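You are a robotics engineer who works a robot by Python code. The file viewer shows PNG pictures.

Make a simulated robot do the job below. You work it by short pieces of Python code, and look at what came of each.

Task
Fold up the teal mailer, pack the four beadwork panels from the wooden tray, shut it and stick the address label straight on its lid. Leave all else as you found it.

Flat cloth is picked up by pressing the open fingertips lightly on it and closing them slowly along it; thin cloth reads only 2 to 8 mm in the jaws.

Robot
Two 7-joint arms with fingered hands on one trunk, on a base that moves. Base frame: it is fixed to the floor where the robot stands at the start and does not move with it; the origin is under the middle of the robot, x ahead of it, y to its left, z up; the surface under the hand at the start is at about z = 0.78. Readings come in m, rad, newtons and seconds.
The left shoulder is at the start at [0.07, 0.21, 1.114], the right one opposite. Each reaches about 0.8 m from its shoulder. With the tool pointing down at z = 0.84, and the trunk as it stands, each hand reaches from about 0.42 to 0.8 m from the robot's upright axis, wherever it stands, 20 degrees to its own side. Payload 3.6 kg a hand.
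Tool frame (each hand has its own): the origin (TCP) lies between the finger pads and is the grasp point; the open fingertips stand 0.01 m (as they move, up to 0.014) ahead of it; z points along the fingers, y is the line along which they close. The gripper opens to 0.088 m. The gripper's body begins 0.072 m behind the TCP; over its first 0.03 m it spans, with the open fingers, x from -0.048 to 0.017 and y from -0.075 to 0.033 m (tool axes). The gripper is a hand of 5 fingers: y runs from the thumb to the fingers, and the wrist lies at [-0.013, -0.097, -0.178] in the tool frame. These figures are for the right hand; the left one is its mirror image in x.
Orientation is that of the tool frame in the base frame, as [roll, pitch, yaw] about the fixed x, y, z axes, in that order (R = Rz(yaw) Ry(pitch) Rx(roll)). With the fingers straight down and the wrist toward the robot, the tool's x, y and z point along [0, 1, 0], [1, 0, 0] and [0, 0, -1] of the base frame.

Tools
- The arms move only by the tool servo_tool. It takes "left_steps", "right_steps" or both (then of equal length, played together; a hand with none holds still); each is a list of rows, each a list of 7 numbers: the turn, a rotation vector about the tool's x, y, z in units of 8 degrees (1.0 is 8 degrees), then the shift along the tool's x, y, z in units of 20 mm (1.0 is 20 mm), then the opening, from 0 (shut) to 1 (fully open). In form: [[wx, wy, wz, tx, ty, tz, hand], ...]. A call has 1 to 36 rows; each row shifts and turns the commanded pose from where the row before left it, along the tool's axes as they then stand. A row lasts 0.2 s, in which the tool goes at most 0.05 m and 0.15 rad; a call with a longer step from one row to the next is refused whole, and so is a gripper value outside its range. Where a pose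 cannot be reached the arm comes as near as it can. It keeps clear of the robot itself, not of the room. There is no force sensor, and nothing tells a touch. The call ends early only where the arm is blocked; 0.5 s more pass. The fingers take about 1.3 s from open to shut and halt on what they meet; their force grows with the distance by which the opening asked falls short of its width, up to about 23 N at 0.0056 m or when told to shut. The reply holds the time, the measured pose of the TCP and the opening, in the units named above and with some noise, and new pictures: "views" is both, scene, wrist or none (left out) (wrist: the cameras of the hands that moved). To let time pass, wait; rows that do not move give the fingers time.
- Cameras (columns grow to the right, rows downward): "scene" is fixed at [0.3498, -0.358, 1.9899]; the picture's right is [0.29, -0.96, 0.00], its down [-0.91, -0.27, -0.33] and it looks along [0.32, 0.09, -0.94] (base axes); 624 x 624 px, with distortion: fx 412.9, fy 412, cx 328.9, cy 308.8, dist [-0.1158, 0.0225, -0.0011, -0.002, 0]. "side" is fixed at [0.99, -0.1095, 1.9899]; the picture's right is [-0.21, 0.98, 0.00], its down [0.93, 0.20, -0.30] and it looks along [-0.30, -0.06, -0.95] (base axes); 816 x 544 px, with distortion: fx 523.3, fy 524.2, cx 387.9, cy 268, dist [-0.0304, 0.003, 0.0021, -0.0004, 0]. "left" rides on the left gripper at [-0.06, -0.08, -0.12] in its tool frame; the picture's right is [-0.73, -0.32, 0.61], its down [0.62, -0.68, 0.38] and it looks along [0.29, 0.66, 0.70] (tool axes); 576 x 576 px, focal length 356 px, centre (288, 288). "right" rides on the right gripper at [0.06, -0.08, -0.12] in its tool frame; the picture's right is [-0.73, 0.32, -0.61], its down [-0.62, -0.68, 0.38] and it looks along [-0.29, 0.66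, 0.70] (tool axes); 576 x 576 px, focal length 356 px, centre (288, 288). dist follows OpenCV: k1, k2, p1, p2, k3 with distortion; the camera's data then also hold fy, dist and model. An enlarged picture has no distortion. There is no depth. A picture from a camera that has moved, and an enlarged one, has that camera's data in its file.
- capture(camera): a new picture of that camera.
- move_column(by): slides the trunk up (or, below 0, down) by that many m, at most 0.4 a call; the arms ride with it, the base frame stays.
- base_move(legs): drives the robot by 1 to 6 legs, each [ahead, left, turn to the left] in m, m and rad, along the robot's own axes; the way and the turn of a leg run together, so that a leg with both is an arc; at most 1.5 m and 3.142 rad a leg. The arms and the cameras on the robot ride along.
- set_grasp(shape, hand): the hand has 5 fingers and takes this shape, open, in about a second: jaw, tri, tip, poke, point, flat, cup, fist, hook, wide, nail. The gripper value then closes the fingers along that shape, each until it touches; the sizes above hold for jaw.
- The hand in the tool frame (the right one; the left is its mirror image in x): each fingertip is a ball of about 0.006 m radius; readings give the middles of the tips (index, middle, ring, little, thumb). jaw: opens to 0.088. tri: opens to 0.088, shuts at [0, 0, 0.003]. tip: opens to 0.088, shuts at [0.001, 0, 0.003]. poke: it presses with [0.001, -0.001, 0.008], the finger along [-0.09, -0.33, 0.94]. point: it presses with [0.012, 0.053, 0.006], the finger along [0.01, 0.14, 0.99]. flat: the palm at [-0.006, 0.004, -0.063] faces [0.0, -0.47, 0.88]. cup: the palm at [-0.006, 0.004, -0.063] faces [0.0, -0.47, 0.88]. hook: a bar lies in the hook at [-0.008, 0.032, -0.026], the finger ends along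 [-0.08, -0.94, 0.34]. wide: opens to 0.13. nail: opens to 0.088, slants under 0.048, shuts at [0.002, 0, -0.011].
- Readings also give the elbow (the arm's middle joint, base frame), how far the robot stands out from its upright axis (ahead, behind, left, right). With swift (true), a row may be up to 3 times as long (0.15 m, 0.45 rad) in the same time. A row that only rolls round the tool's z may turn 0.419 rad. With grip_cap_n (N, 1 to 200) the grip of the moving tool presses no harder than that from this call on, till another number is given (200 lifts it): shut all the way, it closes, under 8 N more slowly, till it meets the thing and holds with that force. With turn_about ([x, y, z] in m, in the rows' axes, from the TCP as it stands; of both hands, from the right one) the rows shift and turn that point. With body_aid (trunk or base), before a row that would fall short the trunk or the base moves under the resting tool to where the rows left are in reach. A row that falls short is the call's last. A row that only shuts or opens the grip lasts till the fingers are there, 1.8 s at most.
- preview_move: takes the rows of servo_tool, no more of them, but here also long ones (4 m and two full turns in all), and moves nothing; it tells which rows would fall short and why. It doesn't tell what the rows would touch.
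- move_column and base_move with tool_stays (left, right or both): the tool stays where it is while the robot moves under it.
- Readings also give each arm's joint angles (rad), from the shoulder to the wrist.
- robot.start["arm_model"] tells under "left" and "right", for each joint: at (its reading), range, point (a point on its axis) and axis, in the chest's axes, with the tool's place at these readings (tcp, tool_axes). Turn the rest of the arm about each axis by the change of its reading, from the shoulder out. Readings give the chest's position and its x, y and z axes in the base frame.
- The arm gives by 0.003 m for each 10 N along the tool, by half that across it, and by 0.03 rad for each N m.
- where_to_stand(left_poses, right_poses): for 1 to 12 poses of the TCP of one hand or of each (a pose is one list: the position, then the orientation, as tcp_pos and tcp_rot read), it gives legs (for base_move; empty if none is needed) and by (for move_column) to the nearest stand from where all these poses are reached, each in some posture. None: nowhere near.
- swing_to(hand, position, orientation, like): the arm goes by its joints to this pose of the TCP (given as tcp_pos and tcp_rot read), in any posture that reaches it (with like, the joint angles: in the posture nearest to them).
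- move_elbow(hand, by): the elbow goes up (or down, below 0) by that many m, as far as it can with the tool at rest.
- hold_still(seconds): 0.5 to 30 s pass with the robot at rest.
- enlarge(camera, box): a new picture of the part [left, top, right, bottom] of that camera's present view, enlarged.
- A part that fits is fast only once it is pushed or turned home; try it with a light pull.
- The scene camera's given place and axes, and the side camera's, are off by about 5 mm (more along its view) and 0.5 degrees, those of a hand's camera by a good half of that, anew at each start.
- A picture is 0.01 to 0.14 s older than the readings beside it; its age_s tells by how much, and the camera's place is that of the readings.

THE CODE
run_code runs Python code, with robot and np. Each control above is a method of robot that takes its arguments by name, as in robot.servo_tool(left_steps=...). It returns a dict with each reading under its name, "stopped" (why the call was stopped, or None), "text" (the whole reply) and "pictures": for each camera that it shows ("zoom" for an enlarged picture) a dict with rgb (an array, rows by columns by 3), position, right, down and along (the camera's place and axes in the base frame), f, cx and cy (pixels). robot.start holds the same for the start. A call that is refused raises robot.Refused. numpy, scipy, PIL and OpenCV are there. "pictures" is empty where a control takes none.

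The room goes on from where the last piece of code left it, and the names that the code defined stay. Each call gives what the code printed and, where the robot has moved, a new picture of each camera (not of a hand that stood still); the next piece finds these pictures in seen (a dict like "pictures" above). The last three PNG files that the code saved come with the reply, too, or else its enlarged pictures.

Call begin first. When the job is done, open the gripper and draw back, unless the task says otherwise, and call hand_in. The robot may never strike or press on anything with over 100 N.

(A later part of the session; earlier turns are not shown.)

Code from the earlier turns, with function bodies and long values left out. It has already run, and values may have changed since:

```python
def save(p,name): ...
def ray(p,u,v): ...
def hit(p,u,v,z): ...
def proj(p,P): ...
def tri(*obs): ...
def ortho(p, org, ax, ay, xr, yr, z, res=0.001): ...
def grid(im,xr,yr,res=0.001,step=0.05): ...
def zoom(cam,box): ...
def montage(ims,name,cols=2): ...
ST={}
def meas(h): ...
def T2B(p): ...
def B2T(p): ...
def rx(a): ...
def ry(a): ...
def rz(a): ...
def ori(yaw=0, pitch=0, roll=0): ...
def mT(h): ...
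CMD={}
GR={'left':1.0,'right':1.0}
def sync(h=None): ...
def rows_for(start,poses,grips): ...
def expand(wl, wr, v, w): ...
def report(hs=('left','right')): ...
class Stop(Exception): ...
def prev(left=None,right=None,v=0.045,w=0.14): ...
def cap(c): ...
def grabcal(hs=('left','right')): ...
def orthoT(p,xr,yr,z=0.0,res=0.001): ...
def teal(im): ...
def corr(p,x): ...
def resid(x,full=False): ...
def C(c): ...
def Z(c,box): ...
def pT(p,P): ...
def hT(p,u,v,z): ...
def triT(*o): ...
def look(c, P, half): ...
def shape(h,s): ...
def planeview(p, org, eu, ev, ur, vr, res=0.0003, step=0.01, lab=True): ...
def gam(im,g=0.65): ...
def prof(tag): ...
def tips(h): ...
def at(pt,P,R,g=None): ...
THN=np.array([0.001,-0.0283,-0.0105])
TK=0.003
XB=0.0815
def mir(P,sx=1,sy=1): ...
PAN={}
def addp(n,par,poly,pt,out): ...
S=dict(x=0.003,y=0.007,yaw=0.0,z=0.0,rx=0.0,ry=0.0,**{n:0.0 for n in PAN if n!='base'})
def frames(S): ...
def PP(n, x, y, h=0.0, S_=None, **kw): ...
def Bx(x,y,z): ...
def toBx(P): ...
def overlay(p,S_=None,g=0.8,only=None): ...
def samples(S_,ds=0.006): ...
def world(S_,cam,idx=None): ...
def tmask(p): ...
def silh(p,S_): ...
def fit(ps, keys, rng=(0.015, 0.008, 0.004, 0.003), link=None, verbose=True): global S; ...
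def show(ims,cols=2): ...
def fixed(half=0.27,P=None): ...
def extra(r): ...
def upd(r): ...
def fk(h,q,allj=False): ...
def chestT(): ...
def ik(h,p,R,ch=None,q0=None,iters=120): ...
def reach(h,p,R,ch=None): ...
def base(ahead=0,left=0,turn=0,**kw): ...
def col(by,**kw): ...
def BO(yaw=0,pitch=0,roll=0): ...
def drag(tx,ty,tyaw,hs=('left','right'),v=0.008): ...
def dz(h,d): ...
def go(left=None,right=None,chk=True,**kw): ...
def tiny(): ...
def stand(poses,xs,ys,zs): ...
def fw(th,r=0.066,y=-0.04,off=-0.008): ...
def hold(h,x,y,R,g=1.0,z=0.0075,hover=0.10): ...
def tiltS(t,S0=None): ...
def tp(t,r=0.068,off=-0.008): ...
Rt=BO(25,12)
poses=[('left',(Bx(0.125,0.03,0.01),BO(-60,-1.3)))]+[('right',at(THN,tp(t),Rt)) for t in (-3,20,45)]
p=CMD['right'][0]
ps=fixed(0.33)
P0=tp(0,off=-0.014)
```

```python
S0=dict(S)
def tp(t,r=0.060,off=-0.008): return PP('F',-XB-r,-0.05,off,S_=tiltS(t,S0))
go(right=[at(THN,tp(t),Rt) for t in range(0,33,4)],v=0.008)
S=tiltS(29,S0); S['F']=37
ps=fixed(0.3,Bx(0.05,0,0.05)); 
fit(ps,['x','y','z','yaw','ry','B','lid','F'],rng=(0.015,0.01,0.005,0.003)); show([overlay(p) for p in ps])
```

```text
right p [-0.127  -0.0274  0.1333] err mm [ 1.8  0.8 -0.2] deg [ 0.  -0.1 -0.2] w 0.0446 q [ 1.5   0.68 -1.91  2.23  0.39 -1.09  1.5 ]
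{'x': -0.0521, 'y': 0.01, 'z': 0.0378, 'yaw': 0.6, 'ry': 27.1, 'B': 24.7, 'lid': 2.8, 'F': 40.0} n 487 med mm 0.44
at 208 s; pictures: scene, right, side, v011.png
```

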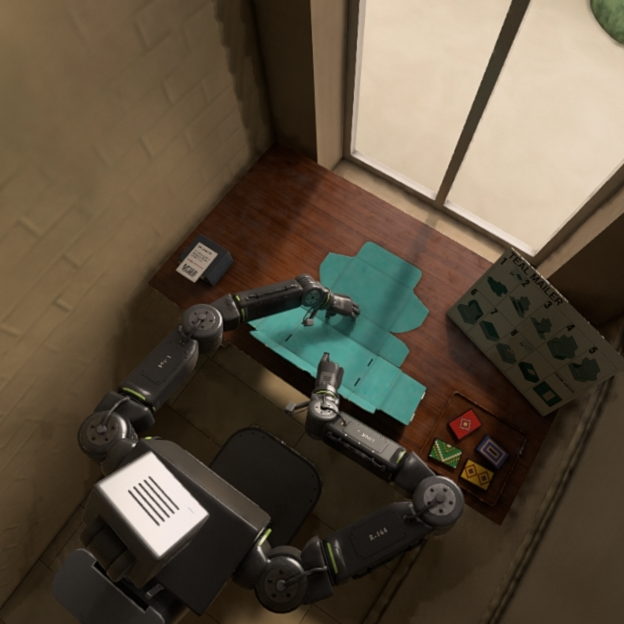

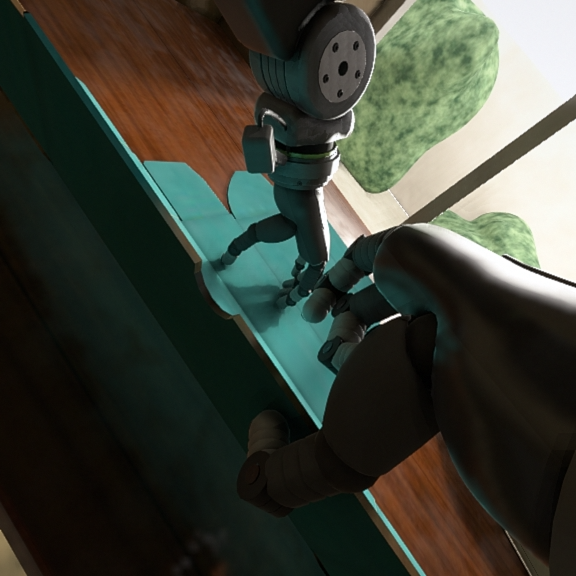

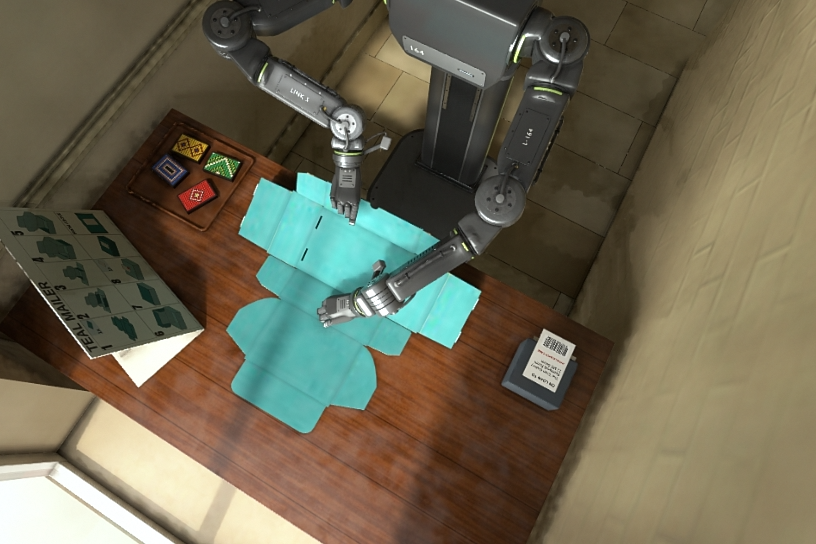

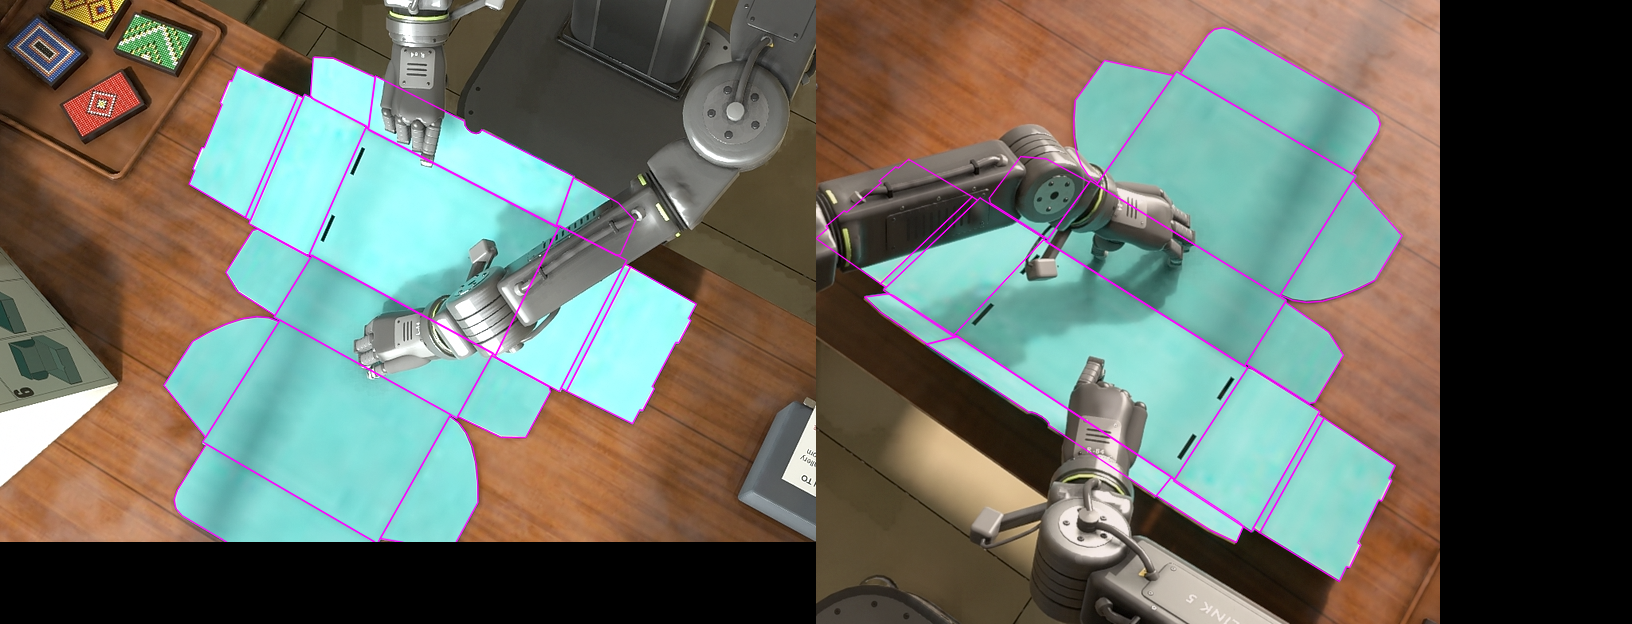

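```python
FX=[0.005,-0.009,-0.023,-0.036]
def seg(a,b,r,n=4): return [(*(np.array(a)+(np.array(b)-np.array(a))*k/n),r) for k in range(1,n+1)]
def chain(pts,rs):
    o=[]
    for a,b,r in zip(pts[:-1],pts[1:],rs): o+=seg(a,b,r)
    return o
def handmodel(h,sh,g):
    P={}
    P['palm']=[(x,0.018,-0.07,0.012) for x in(0.005,-0.014,-0.033)]+[(x,-0.005,-0.076,0.016) for x in(0.002,-0.014,-0.031)]+[(x,-0.035,-0.092,0.022) for x in(-0.002,-0.025)]
    P['wrist']=[(-0.013,-0.058,-0.125,0.033),(-0.013,-0.078,-0.15,0.036),(-0.013,-0.097,-0.178,0.042)]
    P['cam']=[(0.063,-0.087,-0.127,0.021),(0.04,-0.088,-0.145,0.012)]
    mcp=[(0.005,0.025,-0.068),(-0.009,0.026,-0.067),(-0.023,0.023,-0.068),(-0.036,0.018,-0.07)]
    def I(a): return np.array([np.interp(g,[0,0.4,1],[a[0][k],a[1][k],a[2][k]]) for k in range(len(a[0]))])
    curl=lambda i:[mcp[i],(FX[i],0.024,-0.026-0.003*(i-1)),(FX[i],0.0,-0.026-0.004*(i-1)),(FX[i],-0.005,-0.042-0.004*(i-1))]
    if sh in('jaw','tip','tri'):
        ty=0.0065+0.0435*g; dzs=[0,0,-0.003,-0.014]
        Fg=[[mcp[i],(FX[i],*I([(0.02,-0.028),(0.04,-0.031),(0.047,-0.032)])+[0,dzs[i]*0.6]),(FX[i],*I([(0.011,-0.009),(0.035,-0.009),(0.048,-0.011)])+[0,dzs[i]]),(FX[i],ty,0.003+dzs[i])] for i in range(4)]
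        if sh=='tip': Fg[1:]=[curl(i) for i in(1,2,3)]
        if sh=='tri': Fg[2:]=[curl(i) for i in(2,3)]
        Th=[(0.008,-0.022,-0.08),(0.004,*I([(-0.024,-0.041),(-0.035,-0.043),(-0.038,-0.045)])),(0.002,*I([(-0.013,-0.016),(-0.032,-0.015),(-0.048,-0.017)])),(0,-ty,0.002)]
    elif sh=='nail':
        ty=0.006+0.044*g
        Fg=[[mcp[0],(0.002,ty+0.022,-0.037),(0.001,ty+0.013,-0.017),(0.001,ty,-0.0105)]]+[curl(i) for i in(1,2,3)]
        Th=[(0.008,-0.022,-0.08),(0.004,-0.04,-0.045),(0.002,-ty-0.019,-0.018),(0.001,-ty,-0.0105)]
    elif sh=='flat':
        tp_=[(0.0099,0.0812,-0.0209),(-0.0089,0.0886,-0.0162),(-0.0281,0.0821,-0.0199),(-0.0454,0.0599,-0.0272)]
        Fg=[[mcp[i],np.array(mcp[i])*.5+np.array(tp_[i])*.5,np.array(mcp[i])*.25+np.array(tp_[i])*.75,tp_[i]] for i in range(4)]
        Th=[(0.008,-0.022,-0.08),(0.022,0.005,-0.06),(0.03,0.03,-0.046),(0.035,0.046,-0.038)]
    elif sh=='point':
        Fg=[[mcp[0],(0.009,0.046,-0.037),(0.011,0.053,-0.016),(0.012,0.054,0.0)]]+[curl(i) for i in(1,2,3)]
        Th=[(0.008,-0.022,-0.08),(0.015,0.008,-0.06),(0.015,0.028,-0.038),(0.014,0.034,-0.02)]
    for i,f in enumerate(Fg): P['f%d'%i]=chain(f,(0.0075,0.007,0.0062))
    P['th']=chain(Th,(0.012,0.008,0.0065))
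    out={k:np.array(v,float) for k,v in P.items()}
    if h=='left':
        for v in out.values(): v[:,0]*=-1
    return out
def polydist(Pl,poly):
    a=poly[:,:2]; b=np.roll(a,-1,0); q=Pl[:,None,:2]; ab=b-a
    t=np.clip(((q-a)*ab).sum(2)/(ab*ab).sum(1),0,1); d=np.linalg.norm(q-(a+t[...,None]*ab),axis=2).min(1)
    ins=(((a[:,1]>q[...,1])!=(b[:,1]>q[...,1]))&(q[...,0]<a[:,0]+(q[...,1]-a[:,1])*ab[:,0]/(ab[:,1]+1e-12))).sum(1)%2==1
    return np.hypot(np.where(ins,0,d),Pl[:,2])-TK/2
def parts(h,w=None,sh=None,arm=True):
    p,R=(w[0],w[1]) if w is not None else mT(h); g=w[2] if (w is not None and len(w)>2 and w[2] is not None) else GR[h]
    M={k:np.c_[p+v[:,:3]@R.T,v[:,3]] for k,v in handmodel(h,sh or ST[h+'_shape'],g).items()}
    if arm:
        el=B2T(ST[h+'_elbow']) if w is None else ik(h,p,R,iters=40)[3]; M['fore']=np.array(seg(M['wrist'][-1,:3],el,0.042,10))
    return M
def clear(h,w=None,S_=None,sh=None,lim=0.012,arm=True,pr=True):
    M=parts(h,w,sh,arm); F=frames(S_ or S); out=[]
    for k,v in M.items():
        for n,P in PAN.items():
            R,t=F[n]; d=(polydist((v[:,:3]-t)@R,P['poly'])-v[:,3]).min()
            if d<lim: out.append((round(d*1000),k,n))
        m=v[:,0]+v[:,3]>-0.193
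        if m.any() and (v[m,2]-v[m,3]).min()<min(lim,0.006): out.append((round((v[m,2]-v[m,3]).min()*1000),k,'table'))
    out.sort()
    if pr: print(h,' '.join('%s/%s:%d'%(k,n,d) for d,k,n in out[:14]))
    return out
def hh(wl=None,wr=None,shl=None,shr=None):
    A=parts('left',wl,shl); B=parts('right',wr,shr); o=[]
    for a,u in A.items():
        for b,v in B.items(): o.append((round(1000*(np.linalg.norm(u[:,None,:3]-v[None,:,:3],axis=2)-u[:,None,3]-v[None,:,3]).min()),a,b))
    print('hands',sorted(o)[:3])
S0['x']+=0.004
for t in (27,40,45,50,55):
    Sx=tiltS(t,S0); Sx['F']=40; print(t,end=' '); clear('left',None,Sx,lim=0.05)
hh(None,at(THN,tp(52),Rt))
```

```text
27 left f0/B:0 f1/B:0 th/B:1 f0/table:3 f1/table:3 f2/B:3 th/table:4 f2/lid:5 f1/lid:12 f3/lid:14 f3/B:15 th/base:15 f0/lid:23 f0/base:47
40 left f0/B:0 f1/B:0 th/B:1 f0/table:3 f1/table:3 f2/B:3 th/table:4 f2/lid:5 f1/lid:12 f3/lid:14 f3/B:15 th/base:15 fore/eFL:16 f0/lid:23
45 left f0/B:0 f1/B:0 fore/eFL:0 th/B:1 f0/table:3 f1/table:3 f2/B:3 th/table:4 f2/lid:5 f1/lid:12 f3/lid:14 f3/B:15 th/base:15 fore/F:18
50 left fore/eFL:-17 f0/B:0 f1/B:0 th/B:1 f0/table:3 f1/table:3 f2/B:3 th/table:4 f2/lid:5 fore/F:6 f1/lid:12 f3/lid:14 f3/B:15 th/base:15
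55 left fore/eFL:-28 fore/F:-5 f0/B:0 f1/B:0 th/B:1 f0/table:3 f1/table:3 f2/B:3 th/table:4 f2/lid:5 cam/base:8 cam/F:12 f1/lid:12 f3/lid:14
hands [(90, 'cam', 'f0'), (104, 'wrist', 'f0'), (107, 'cam', 'f1')]
at 208 s; pictures: none, as the robot has not moved
```

```python
print(B2T(ST['left_elbow']))
r=upd(robot.move_elbow(hand='left',by=0.08)); print(extra(r),B2T(ST['left_elbow'])); report(['left'])
for t in (45,50,55):
    Sx=tiltS(t,S0); Sx['F']=40; print(t,[o for o in clear('left',None,Sx,lim=0.05,pr=False) if o[1] in('fore','cam','wrist')])
```

```text
[-0.229   0.2495  0.2901]
['left hand out of reach, approached as far as the arm can: row 1'] [-0.2151  0.237   0.3308]
left p [0.059  0.0425 0.0125] err mm [ 0.4 -0.   6. ] deg [-0.8 -0.9  0.1] w 0.0614 q [ 1.41  0.14 -2.22  0.72  2.62 -0.52 -0.98]
45 [(16, 'fore', 'eFL'), (27, 'fore', 'F'), (33, 'cam', 'base'), (36, 'cam', 'F')]
50 [(0, 'fore', 'eFL'), (10, 'fore', 'F'), (21, 'cam', 'base'), (23, 'cam', 'F'), (44, 'cam', 'eFL'), (45, 'cam', 'oL')]
55 [(-18, 'fore', 'eFL'), (-4, 'fore', 'F'), (8, 'cam', 'base'), (12, 'cam', 'F'), (36, 'cam', 'eFL'), (37, 'cam', 'oL'), (46, 'wrist', 'F'), (46, 'wrist', 'eFL')]
at 209 s; pictures: scene, side
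```

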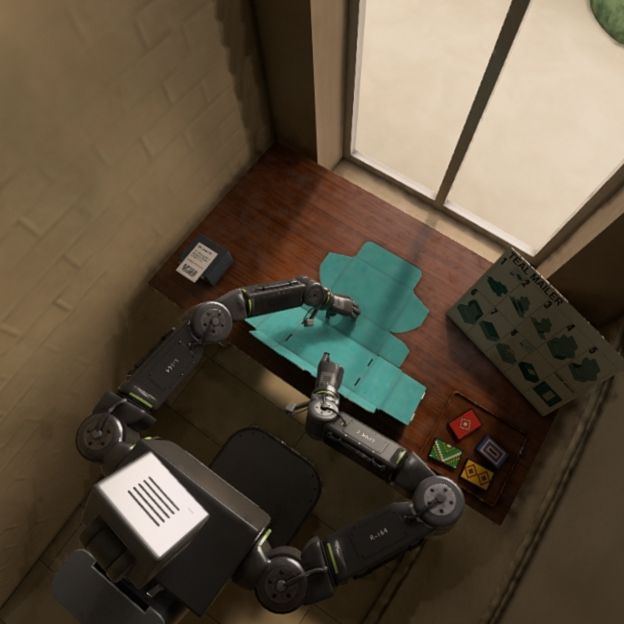

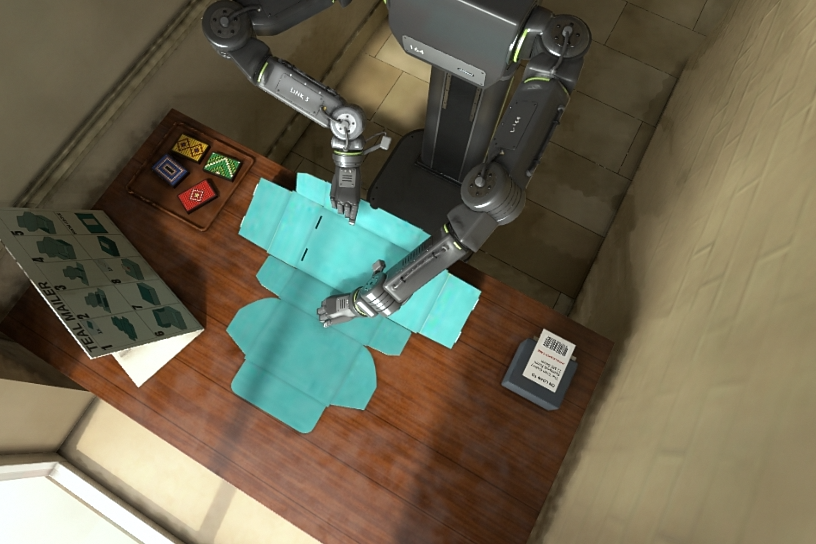

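```python
go(right=[at(THN,tp(t),Rt) for t in (36,40,44,48,52,53)],v=0.008)
S=tiltS(48,S0); S['F']=41; S['B']=45; S['lid']=3
ps=fixed(0.3,Bx(0.05,0,0.05)); 
K1=['x','y','z','yaw','ry','B','lid','F']
fit(ps,K1,rng=(0.015,0.01,0.005,0.003)); a=[overlay(p) for p in ps]
go(right=[at(THN,tp(t),Rt) for t in (48,40,32,24,16,10)],v=0.01)
S=tiltS(20,S0); S['F']=32; S['B']=20; S['lid']=0
ps=fixed(0.3,Bx(0.05,0,0.05)); fit(ps,K1,rng=(0.02,0.015,0.01,0.005,0.003)); show(a+[overlay(p) for p in ps])
```

```text
right p [-0.0651 -0.027   0.1856] err mm [-0.6  0.3 -0.6] deg [ 0.  -0.1 -0.2] w 0.0438 q [ 1.63  0.65 -1.86  2.05  0.65 -0.95  1.33]
{'x': -0.0327, 'y': 0.0103, 'z': 0.0619, 'yaw': 0.5, 'ry': 49.1, 'B': 47.1, 'lid': 2.5, 'F': 41.3} n 552 med mm 0.45
right p [-0.1644 -0.0291  0.058 ] err mm [-1.1 -0.4 -1. ] deg [-0.2 -0.  -0.2] w 0.0432 q [ 1.3   0.65 -1.99  2.21  0.11 -1.12  1.61]
{'x': -0.0603, 'y': 0.0099, 'z': 0.0125, 'yaw': 0.6, 'ry': 9.0, 'B': 7.6, 'lid': 2.0, 'F': 37.3} n 503 med mm 0.50
at 217 s; pictures: scene, right, side, v012.png
```

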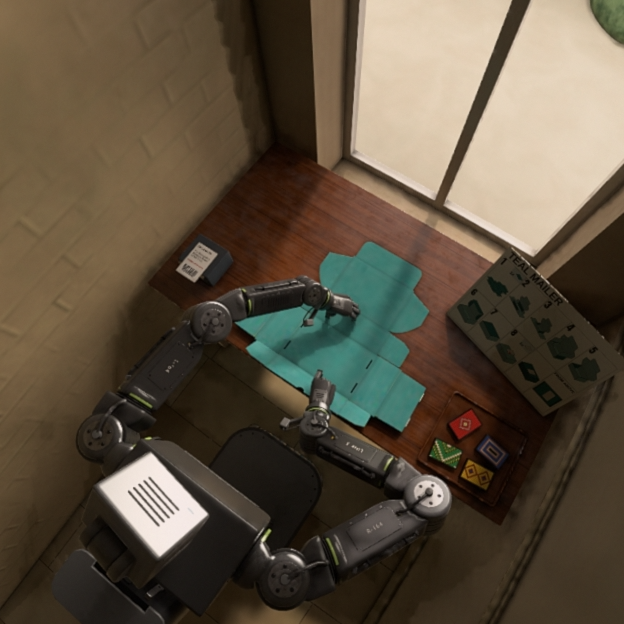

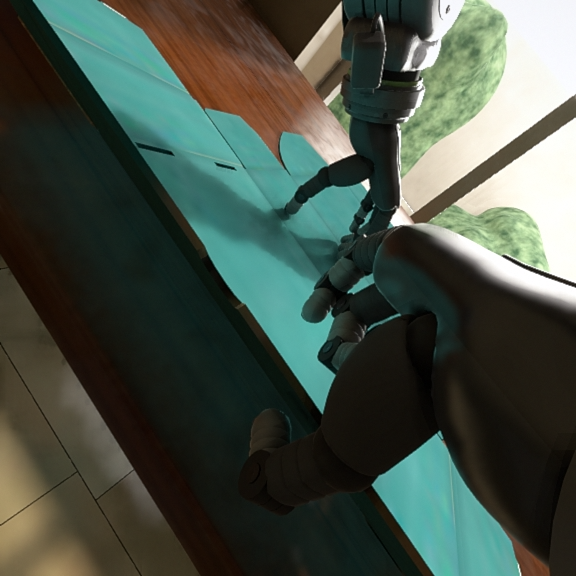

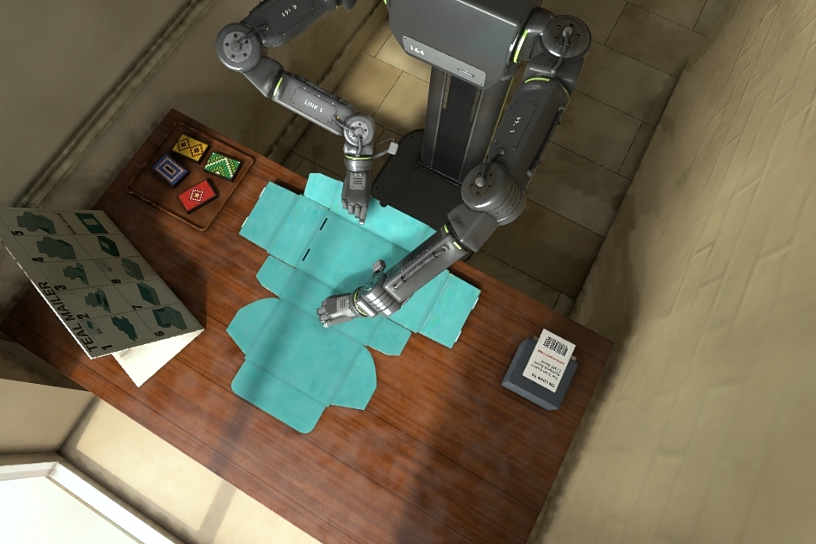

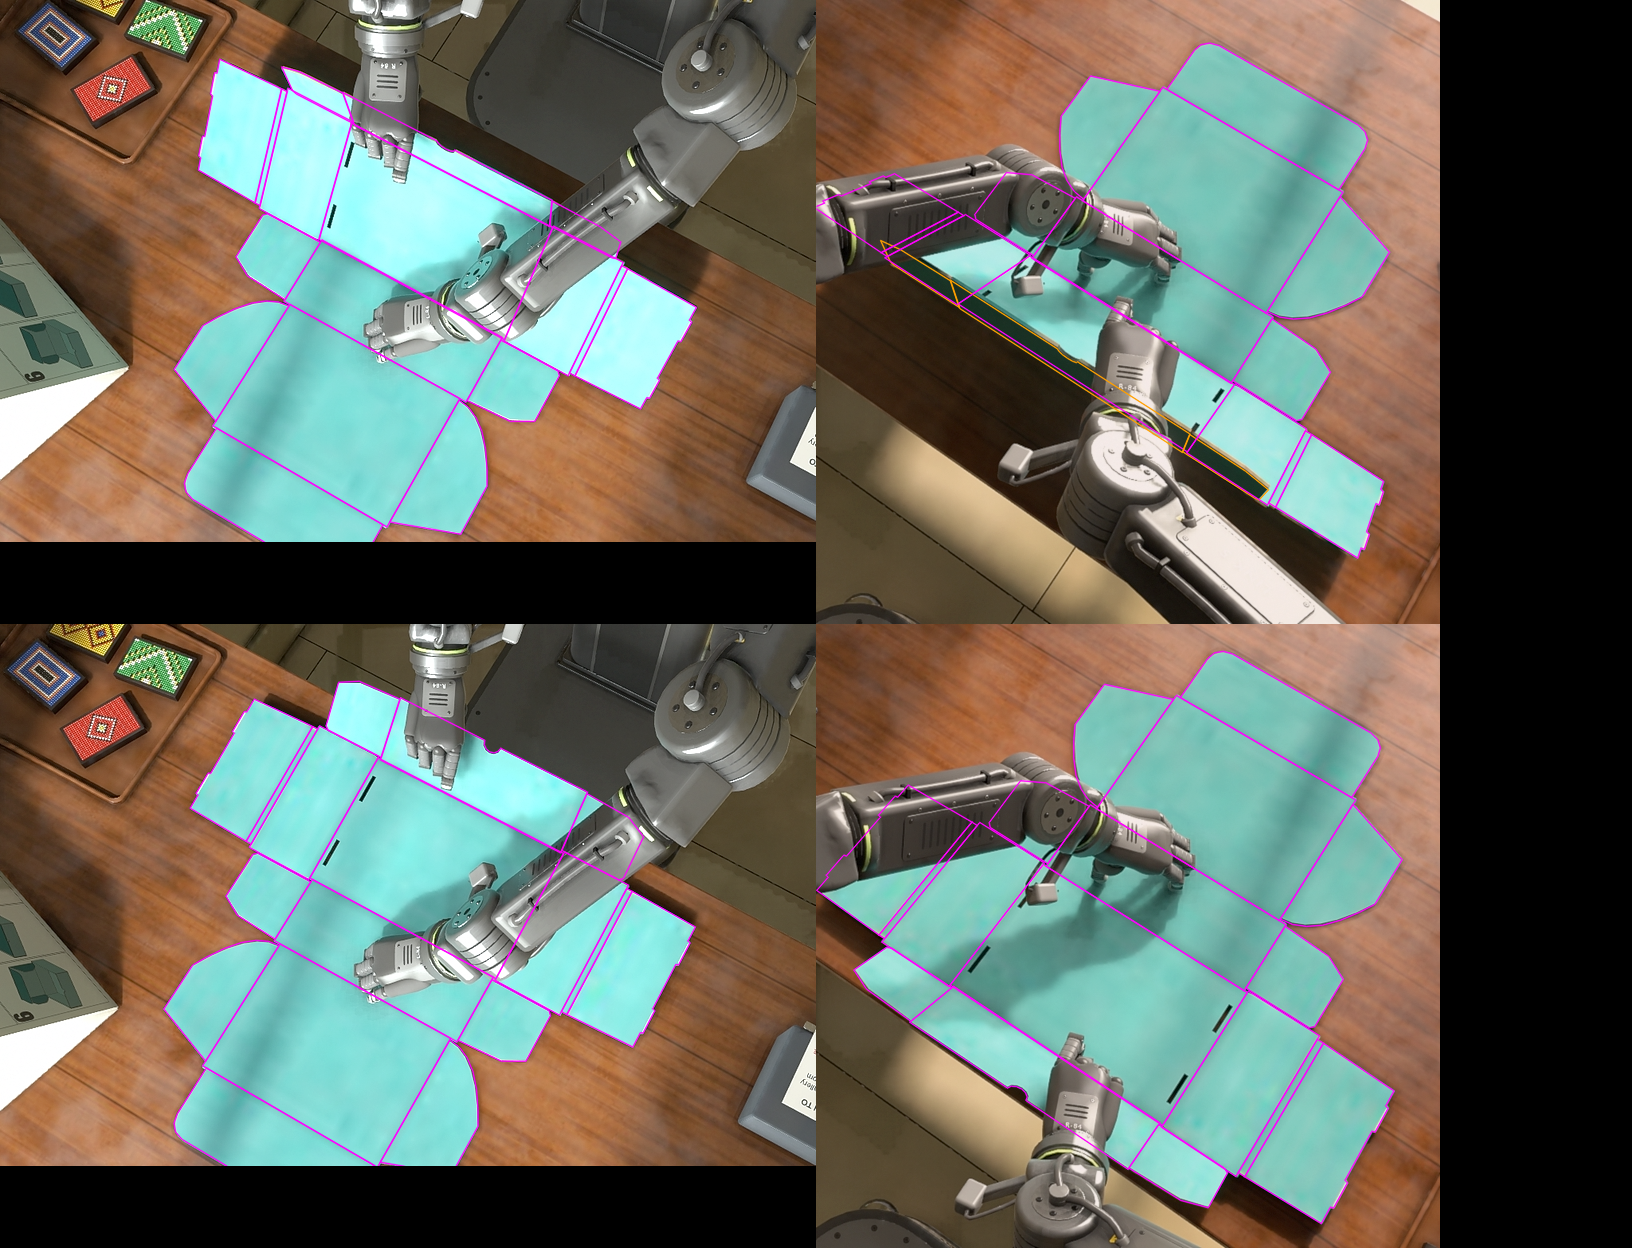

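```python
go(right=[at(THN,tp(t),Rt) for t in (6,2)]+[at(THN,tp(0,r=0.068,off=-0.016),Rt)],v=0.006)
ps=fixed(0.3,Bx(0.05,0,0.05))+[C('right')]; fit(ps,K1,rng=(0.01,0.005,0.003)); a=[overlay(p) for p in ps[2:]]
go(left=[dz('left',0.012),dz('left',0.05)],v=0.005)
ps=fixed(0.3,Bx(0.05,0,0.05))+[C('right'),C('left')]; fit(ps,K1,rng=(0.01,0.005,0.003)); show(a+[overlay(p) for p in ps[1:]])
```

```text
right p [-0.1822 -0.0293  0.018 ] err mm [-0.3 -0.4 -0.7] deg [-0.2 -0.  -0.1] w 0.044 q [ 1.18  0.63 -2.03  2.15 -0.03 -1.13  1.65]
{'x': -0.0613, 'y': 0.0098, 'z': 0.0015, 'yaw': 0.6, 'ry': 1.5, 'B': 1.0, 'lid': 0.8, 'F': 31.3} n 562 med mm 0.41
left p [0.0592 0.0441 0.0563] err mm [ 0.5  1.5 -0.2] deg [ 0.3 -0.1  0. ] w 0.0615 q [ 1.48  0.23 -2.06  0.89  2.26 -0.58 -0.71]
{'x': -0.0605, 'y': 0.0095, 'z': 0.0006, 'yaw': 0.7, 'ry': 1.5, 'B': 1.5, 'lid': 0.6, 'F': 31.2} n 628 med mm 0.37
at 222 s; pictures: scene, right, left, side, v013.png
```

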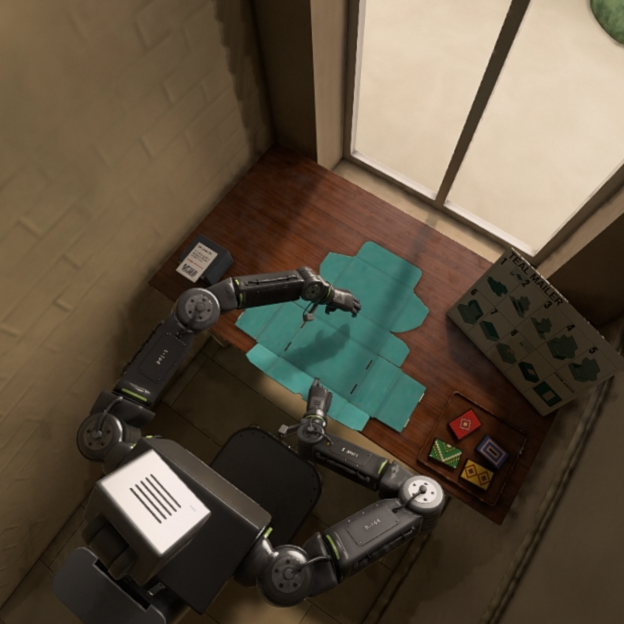

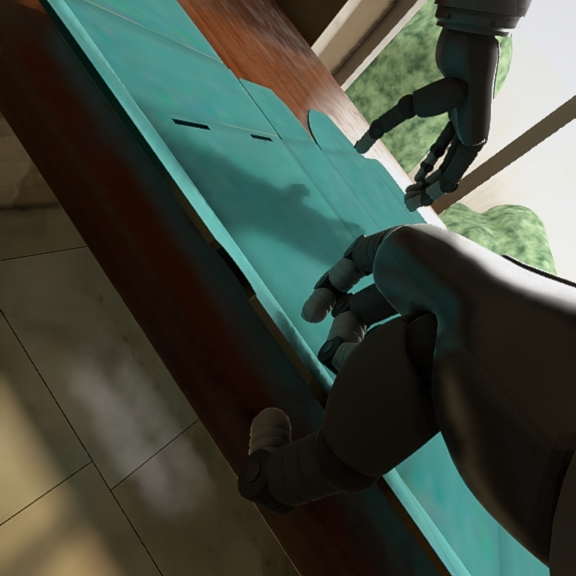

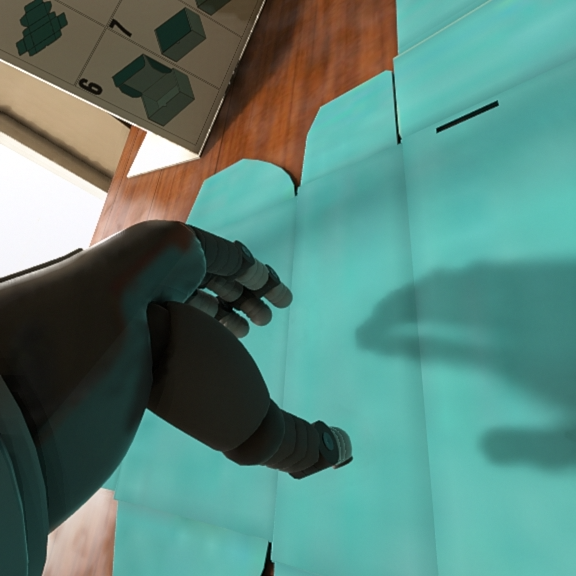

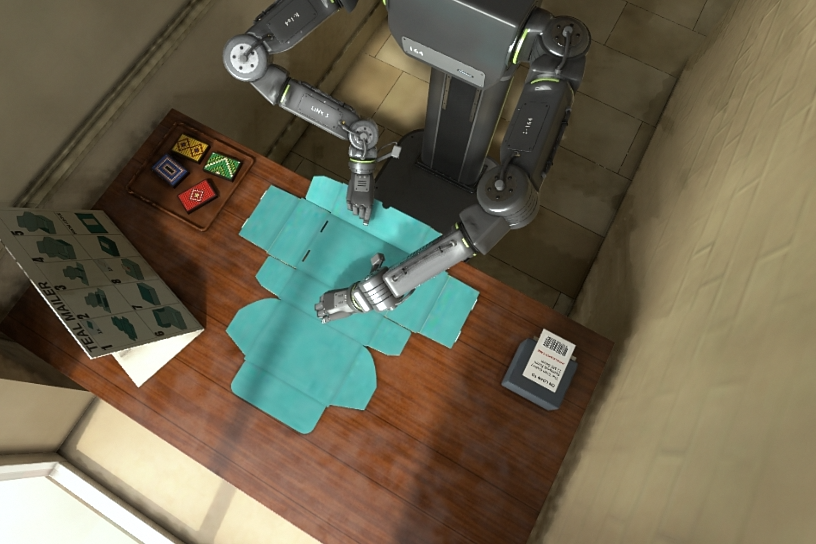

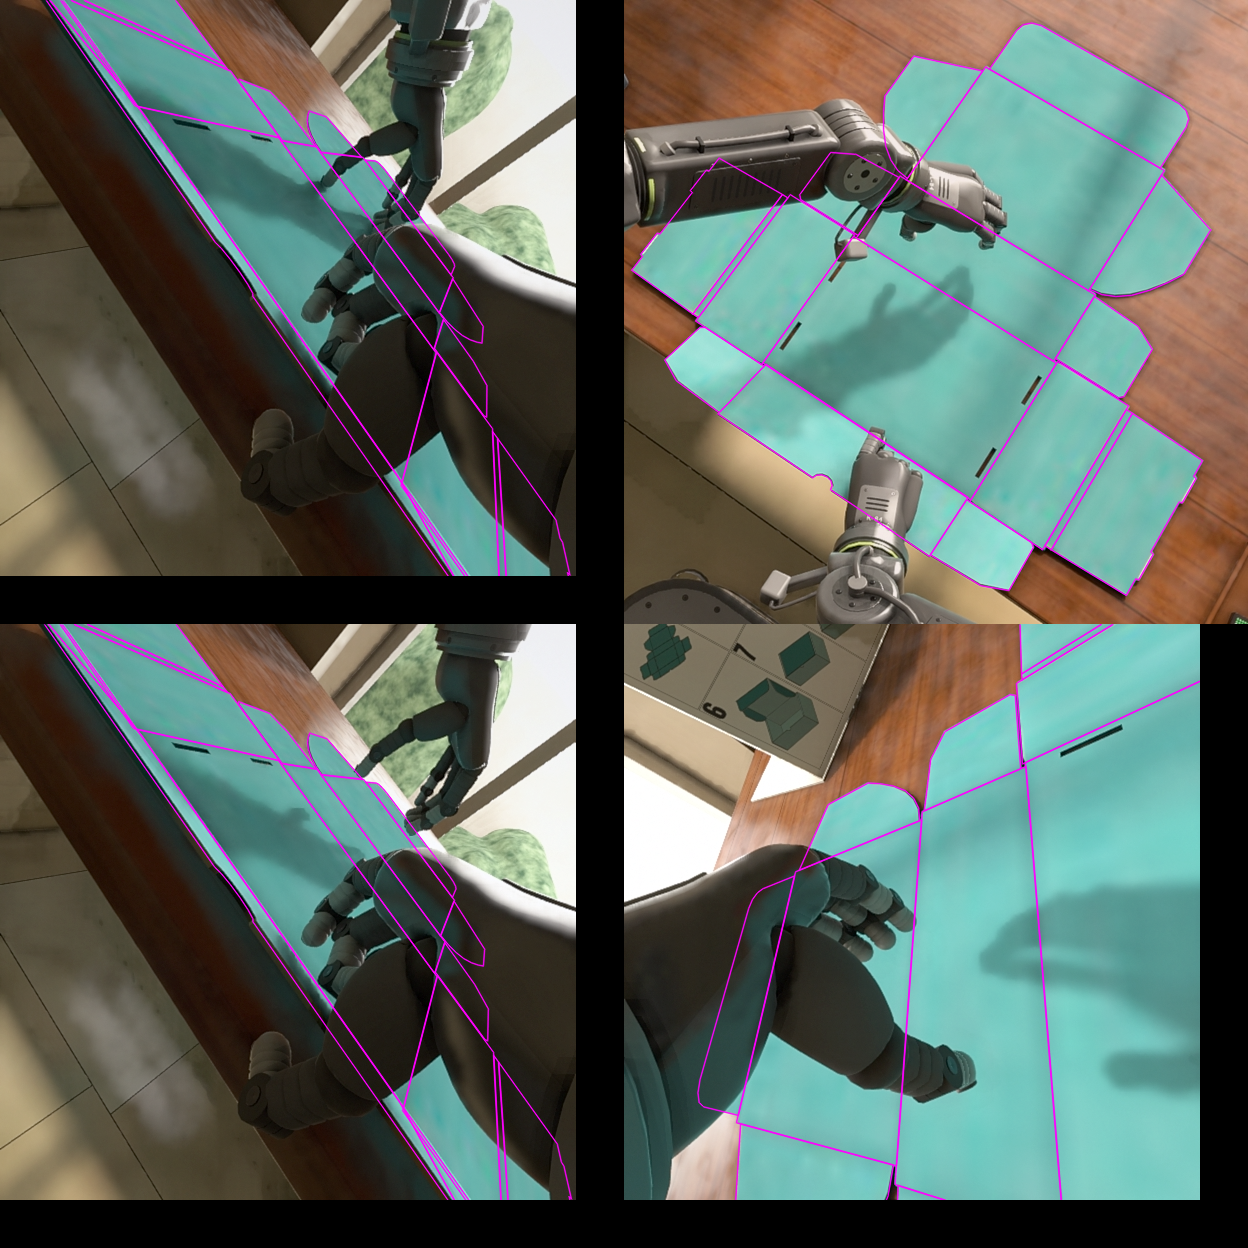

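```python
S.update(z=0,ry=0,B=0,lid=0); fit(ps[:2],['x','y','yaw'],rng=(0.004,0.003))
hold('left',0.02,0.055,BO(-55,-1.3),g=0.8,z=0.0075,hover=0.06)
Rt=BO(20,12)
for t in (31,60,90,118):
    w=at(THN,fw(t,0.066,-0.06),Rt,0.5); print(t); clear('right',w,{**S,'F':t}); hh(None,w)
clear('left',None,{**S,'F':118},lim=0.02); tiny()
```

```text
{'x': -0.0602, 'y': 0.0095, 'yaw': 0.7} n 508 med mm 0.58
left p [-0.0406  0.0639  0.0121] err mm [ 0.3 -0.9  4.6] deg [-0.7 -0.8  0.1] w 0.0696 q [ 1.54  0.44 -2.25  1.47  1.43 -0.24  0.25]
31
right th/F:-1
hands [(105, 'palm', 'f0'), (110, 'cam', 'palm'), (110, 'f0', 'f0')]
60
right th/F:0
hands [(89, 'palm', 'f0'), (96, 'f0', 'f0'), (100, 'th', 'f0')]
90
right th/F:0 f1/F:10
hands [(71, 'palm', 'f0'), (75, 'f0', 'f0'), (88, 'f1', 'f0')]
118
right th/F:0 f1/F:6 f2/F:12
hands [(57, 'f0', 'f0'), (57, 'palm', 'f0'), (68, 'f1', 'f0')]
left f0/base:0 f1/base:0 th/base:1 f0/table:3 f1/table:3 f2/base:3 th/table:4 f2/table:6 f2/B:14 f3/base:14 f3/B:15
at 226 s; pictures: scene, left, side, t014.png
```

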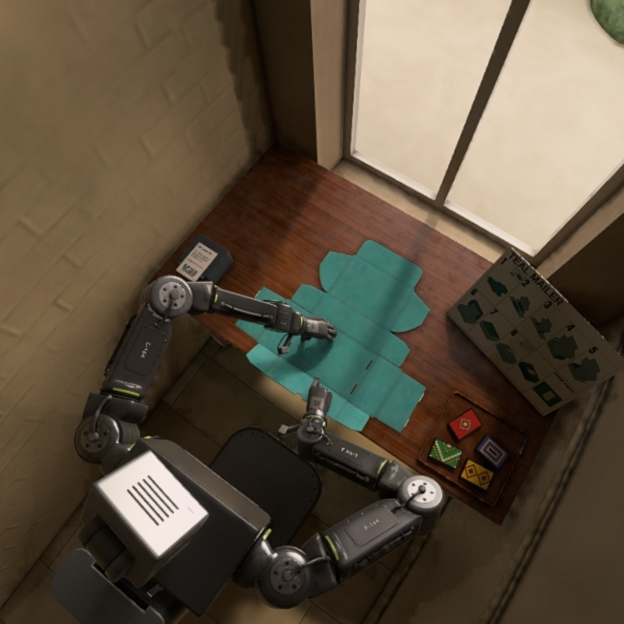

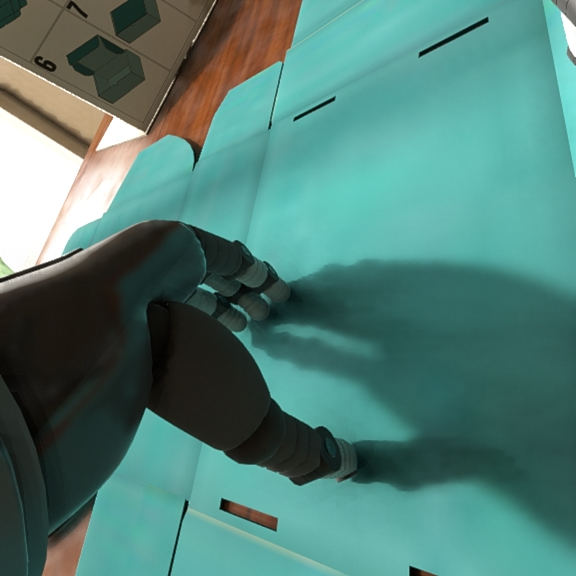

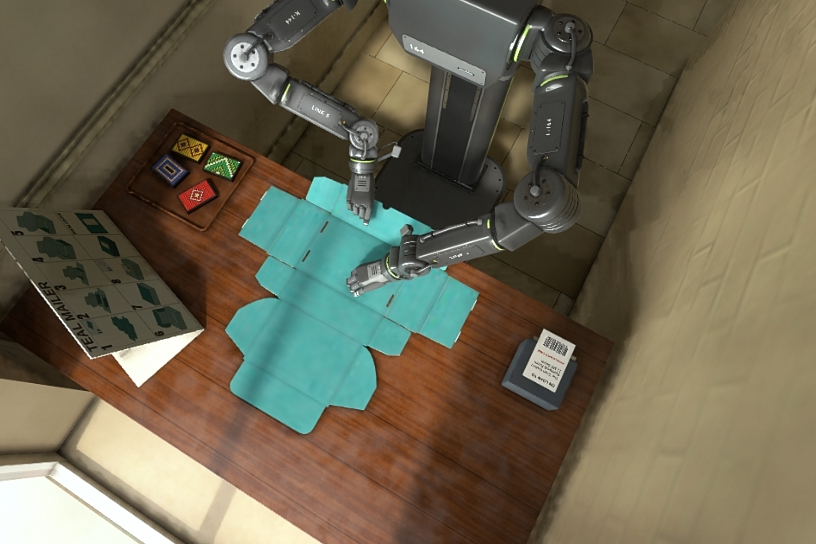

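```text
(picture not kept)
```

```python
def fwt(t,off=-0.008): return at(THN,fw(t,0.066,-0.06,off),Rt,0.5)
go(right=[fwt(t) for t in (25,35,45,55,65,75,85)],v=0.008)
S['F']=84; ps=fixed(0.25,Bx(-0.02,0,0.03))+[C('left')]; fit(ps,['x','y','yaw','F'],rng=(0.01,0.005,0.003)); a=[overlay(p) for p in ps[:2]]
go(right=[fwt(t) for t in (75,65,55,45,35)],v=0.008)
S['F']=56; ps=fixed(0.25,Bx(-0.02,0,0.03))+[C('right')]; fit(ps,['F'],rng=(0.02,0.01,0.005,0.003))
upd(robot.hold_still(seconds=5))
ps=fixed(0.25,Bx(-0.02,0,0.03))+[C('right')]; fit(ps,['F'],rng=(0.005,0.003)); show(a+[overlay(p) for p in ps[:2]])
```

```text
right p [-0.1252 -0.0425  0.0608] err mm [ 1.2 -0.5 -1.4] deg [0.  0.1 0.2] w 0.0438 q [ 1.31  0.66 -1.95  2.12  0.17 -1.09  1.6 ]
{'x': -0.0572, 'y': 0.0074, 'yaw': 2.1, 'F': 78.6} n 376 med mm 0.66
right p [-0.1659 -0.0493  0.0283] err mm [ 0.8 -1.2 -0.1] deg [0.  0.1 0.2] w 0.0439 q [ 1.2   0.68 -2.    2.17  0.   -1.15  1.67]
{'F': 46.5} n 411 med mm 0.83
{'F': 46.4} n 410 med mm 0.83
at 238 s; pictures: scene, right, side, v015.png
```

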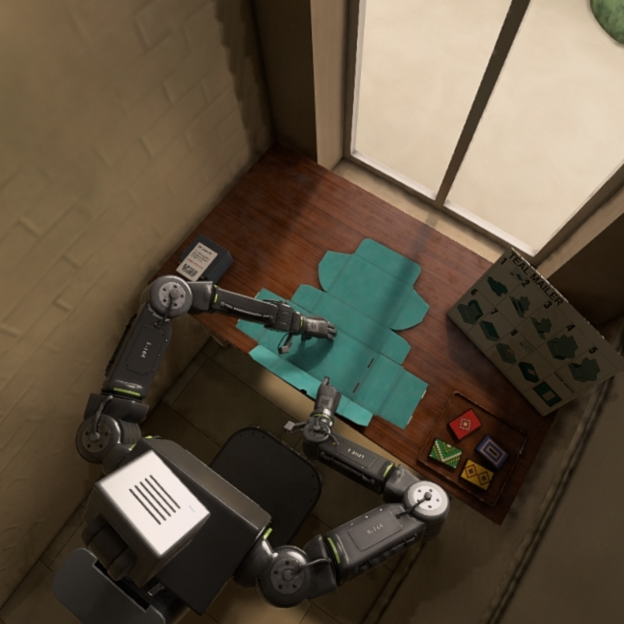

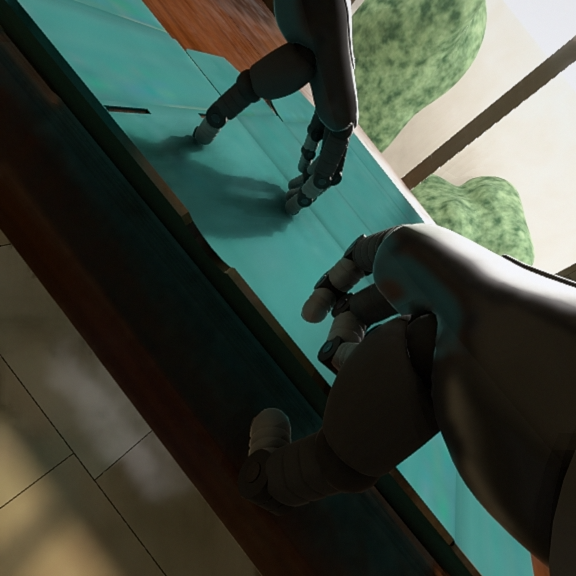

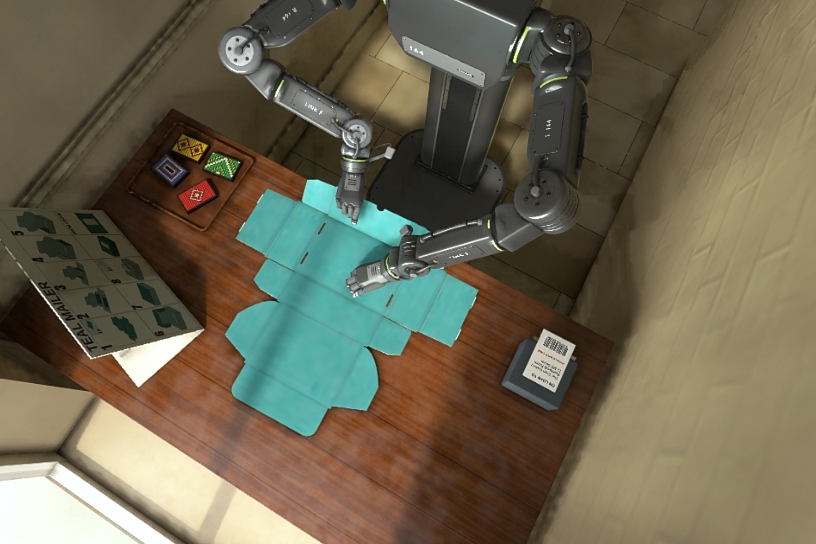

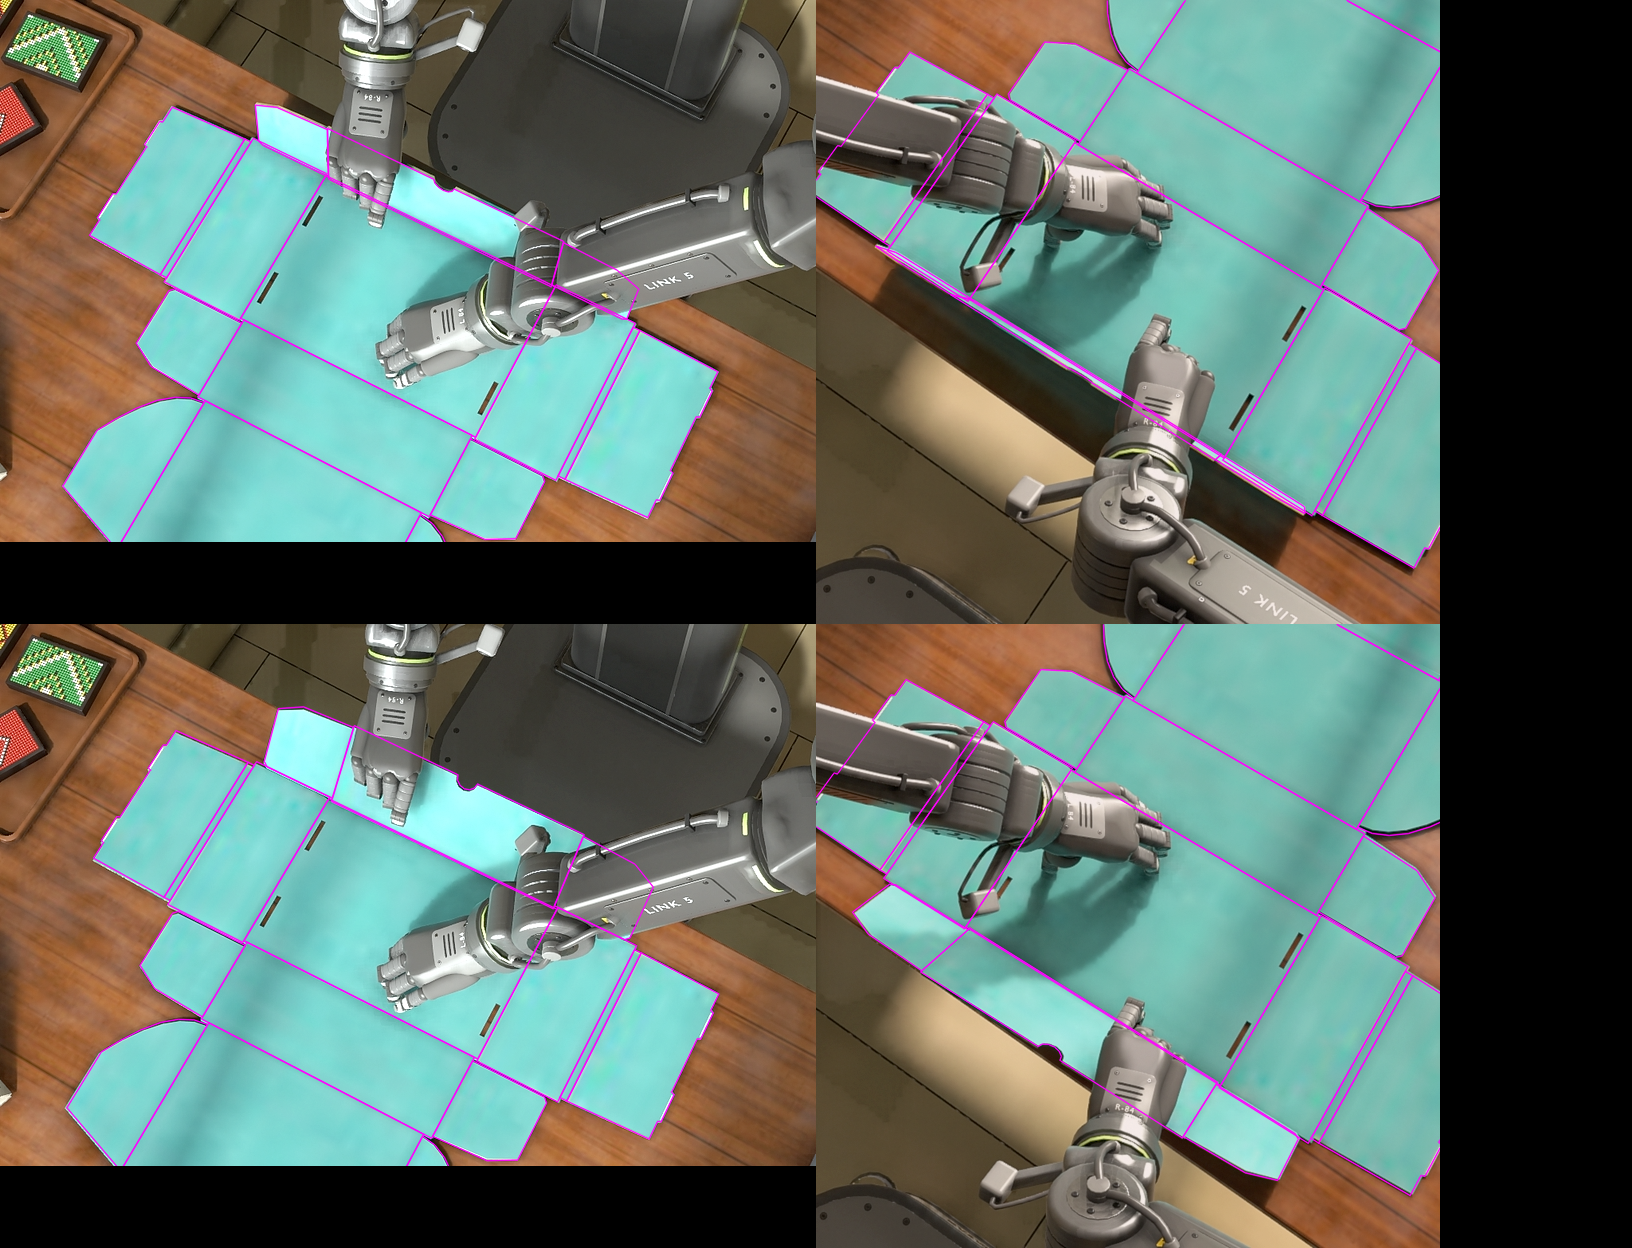

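```python
ps=fixed(0.33)+[C('left')]
S['B']=3; S['lid']=-3
fit(ps,['x','y','yaw','F','B','lid','tuck'],rng=(0.006,0.004,0.003))
print([PP(n,x,y,-TK/2)[2].round(4) for n,x,y in (('eBR',0.15,-0.195),('dR',0.2,-0.165),('dR',0.29,-0.186),('tuck',0.4,0))])
a=look('left',PP('dR',0.2,-0.16),0.09); b=look('scene',PP('dR',0.2,-0.16),0.09); show([gam(a['rgb']),gam(b['rgb'])])
```

```text
{'x': -0.0564, 'y': 0.0071, 'yaw': 2.3, 'F': 45.4, 'B': 2.1, 'lid': -0.7, 'tuck': 1.0} n 665 med mm 0.50
[np.float64(0.0026), np.float64(0.004), np.float64(0.0063), np.float64(0.0104)]
at 238 s; pictures: v016.png
```

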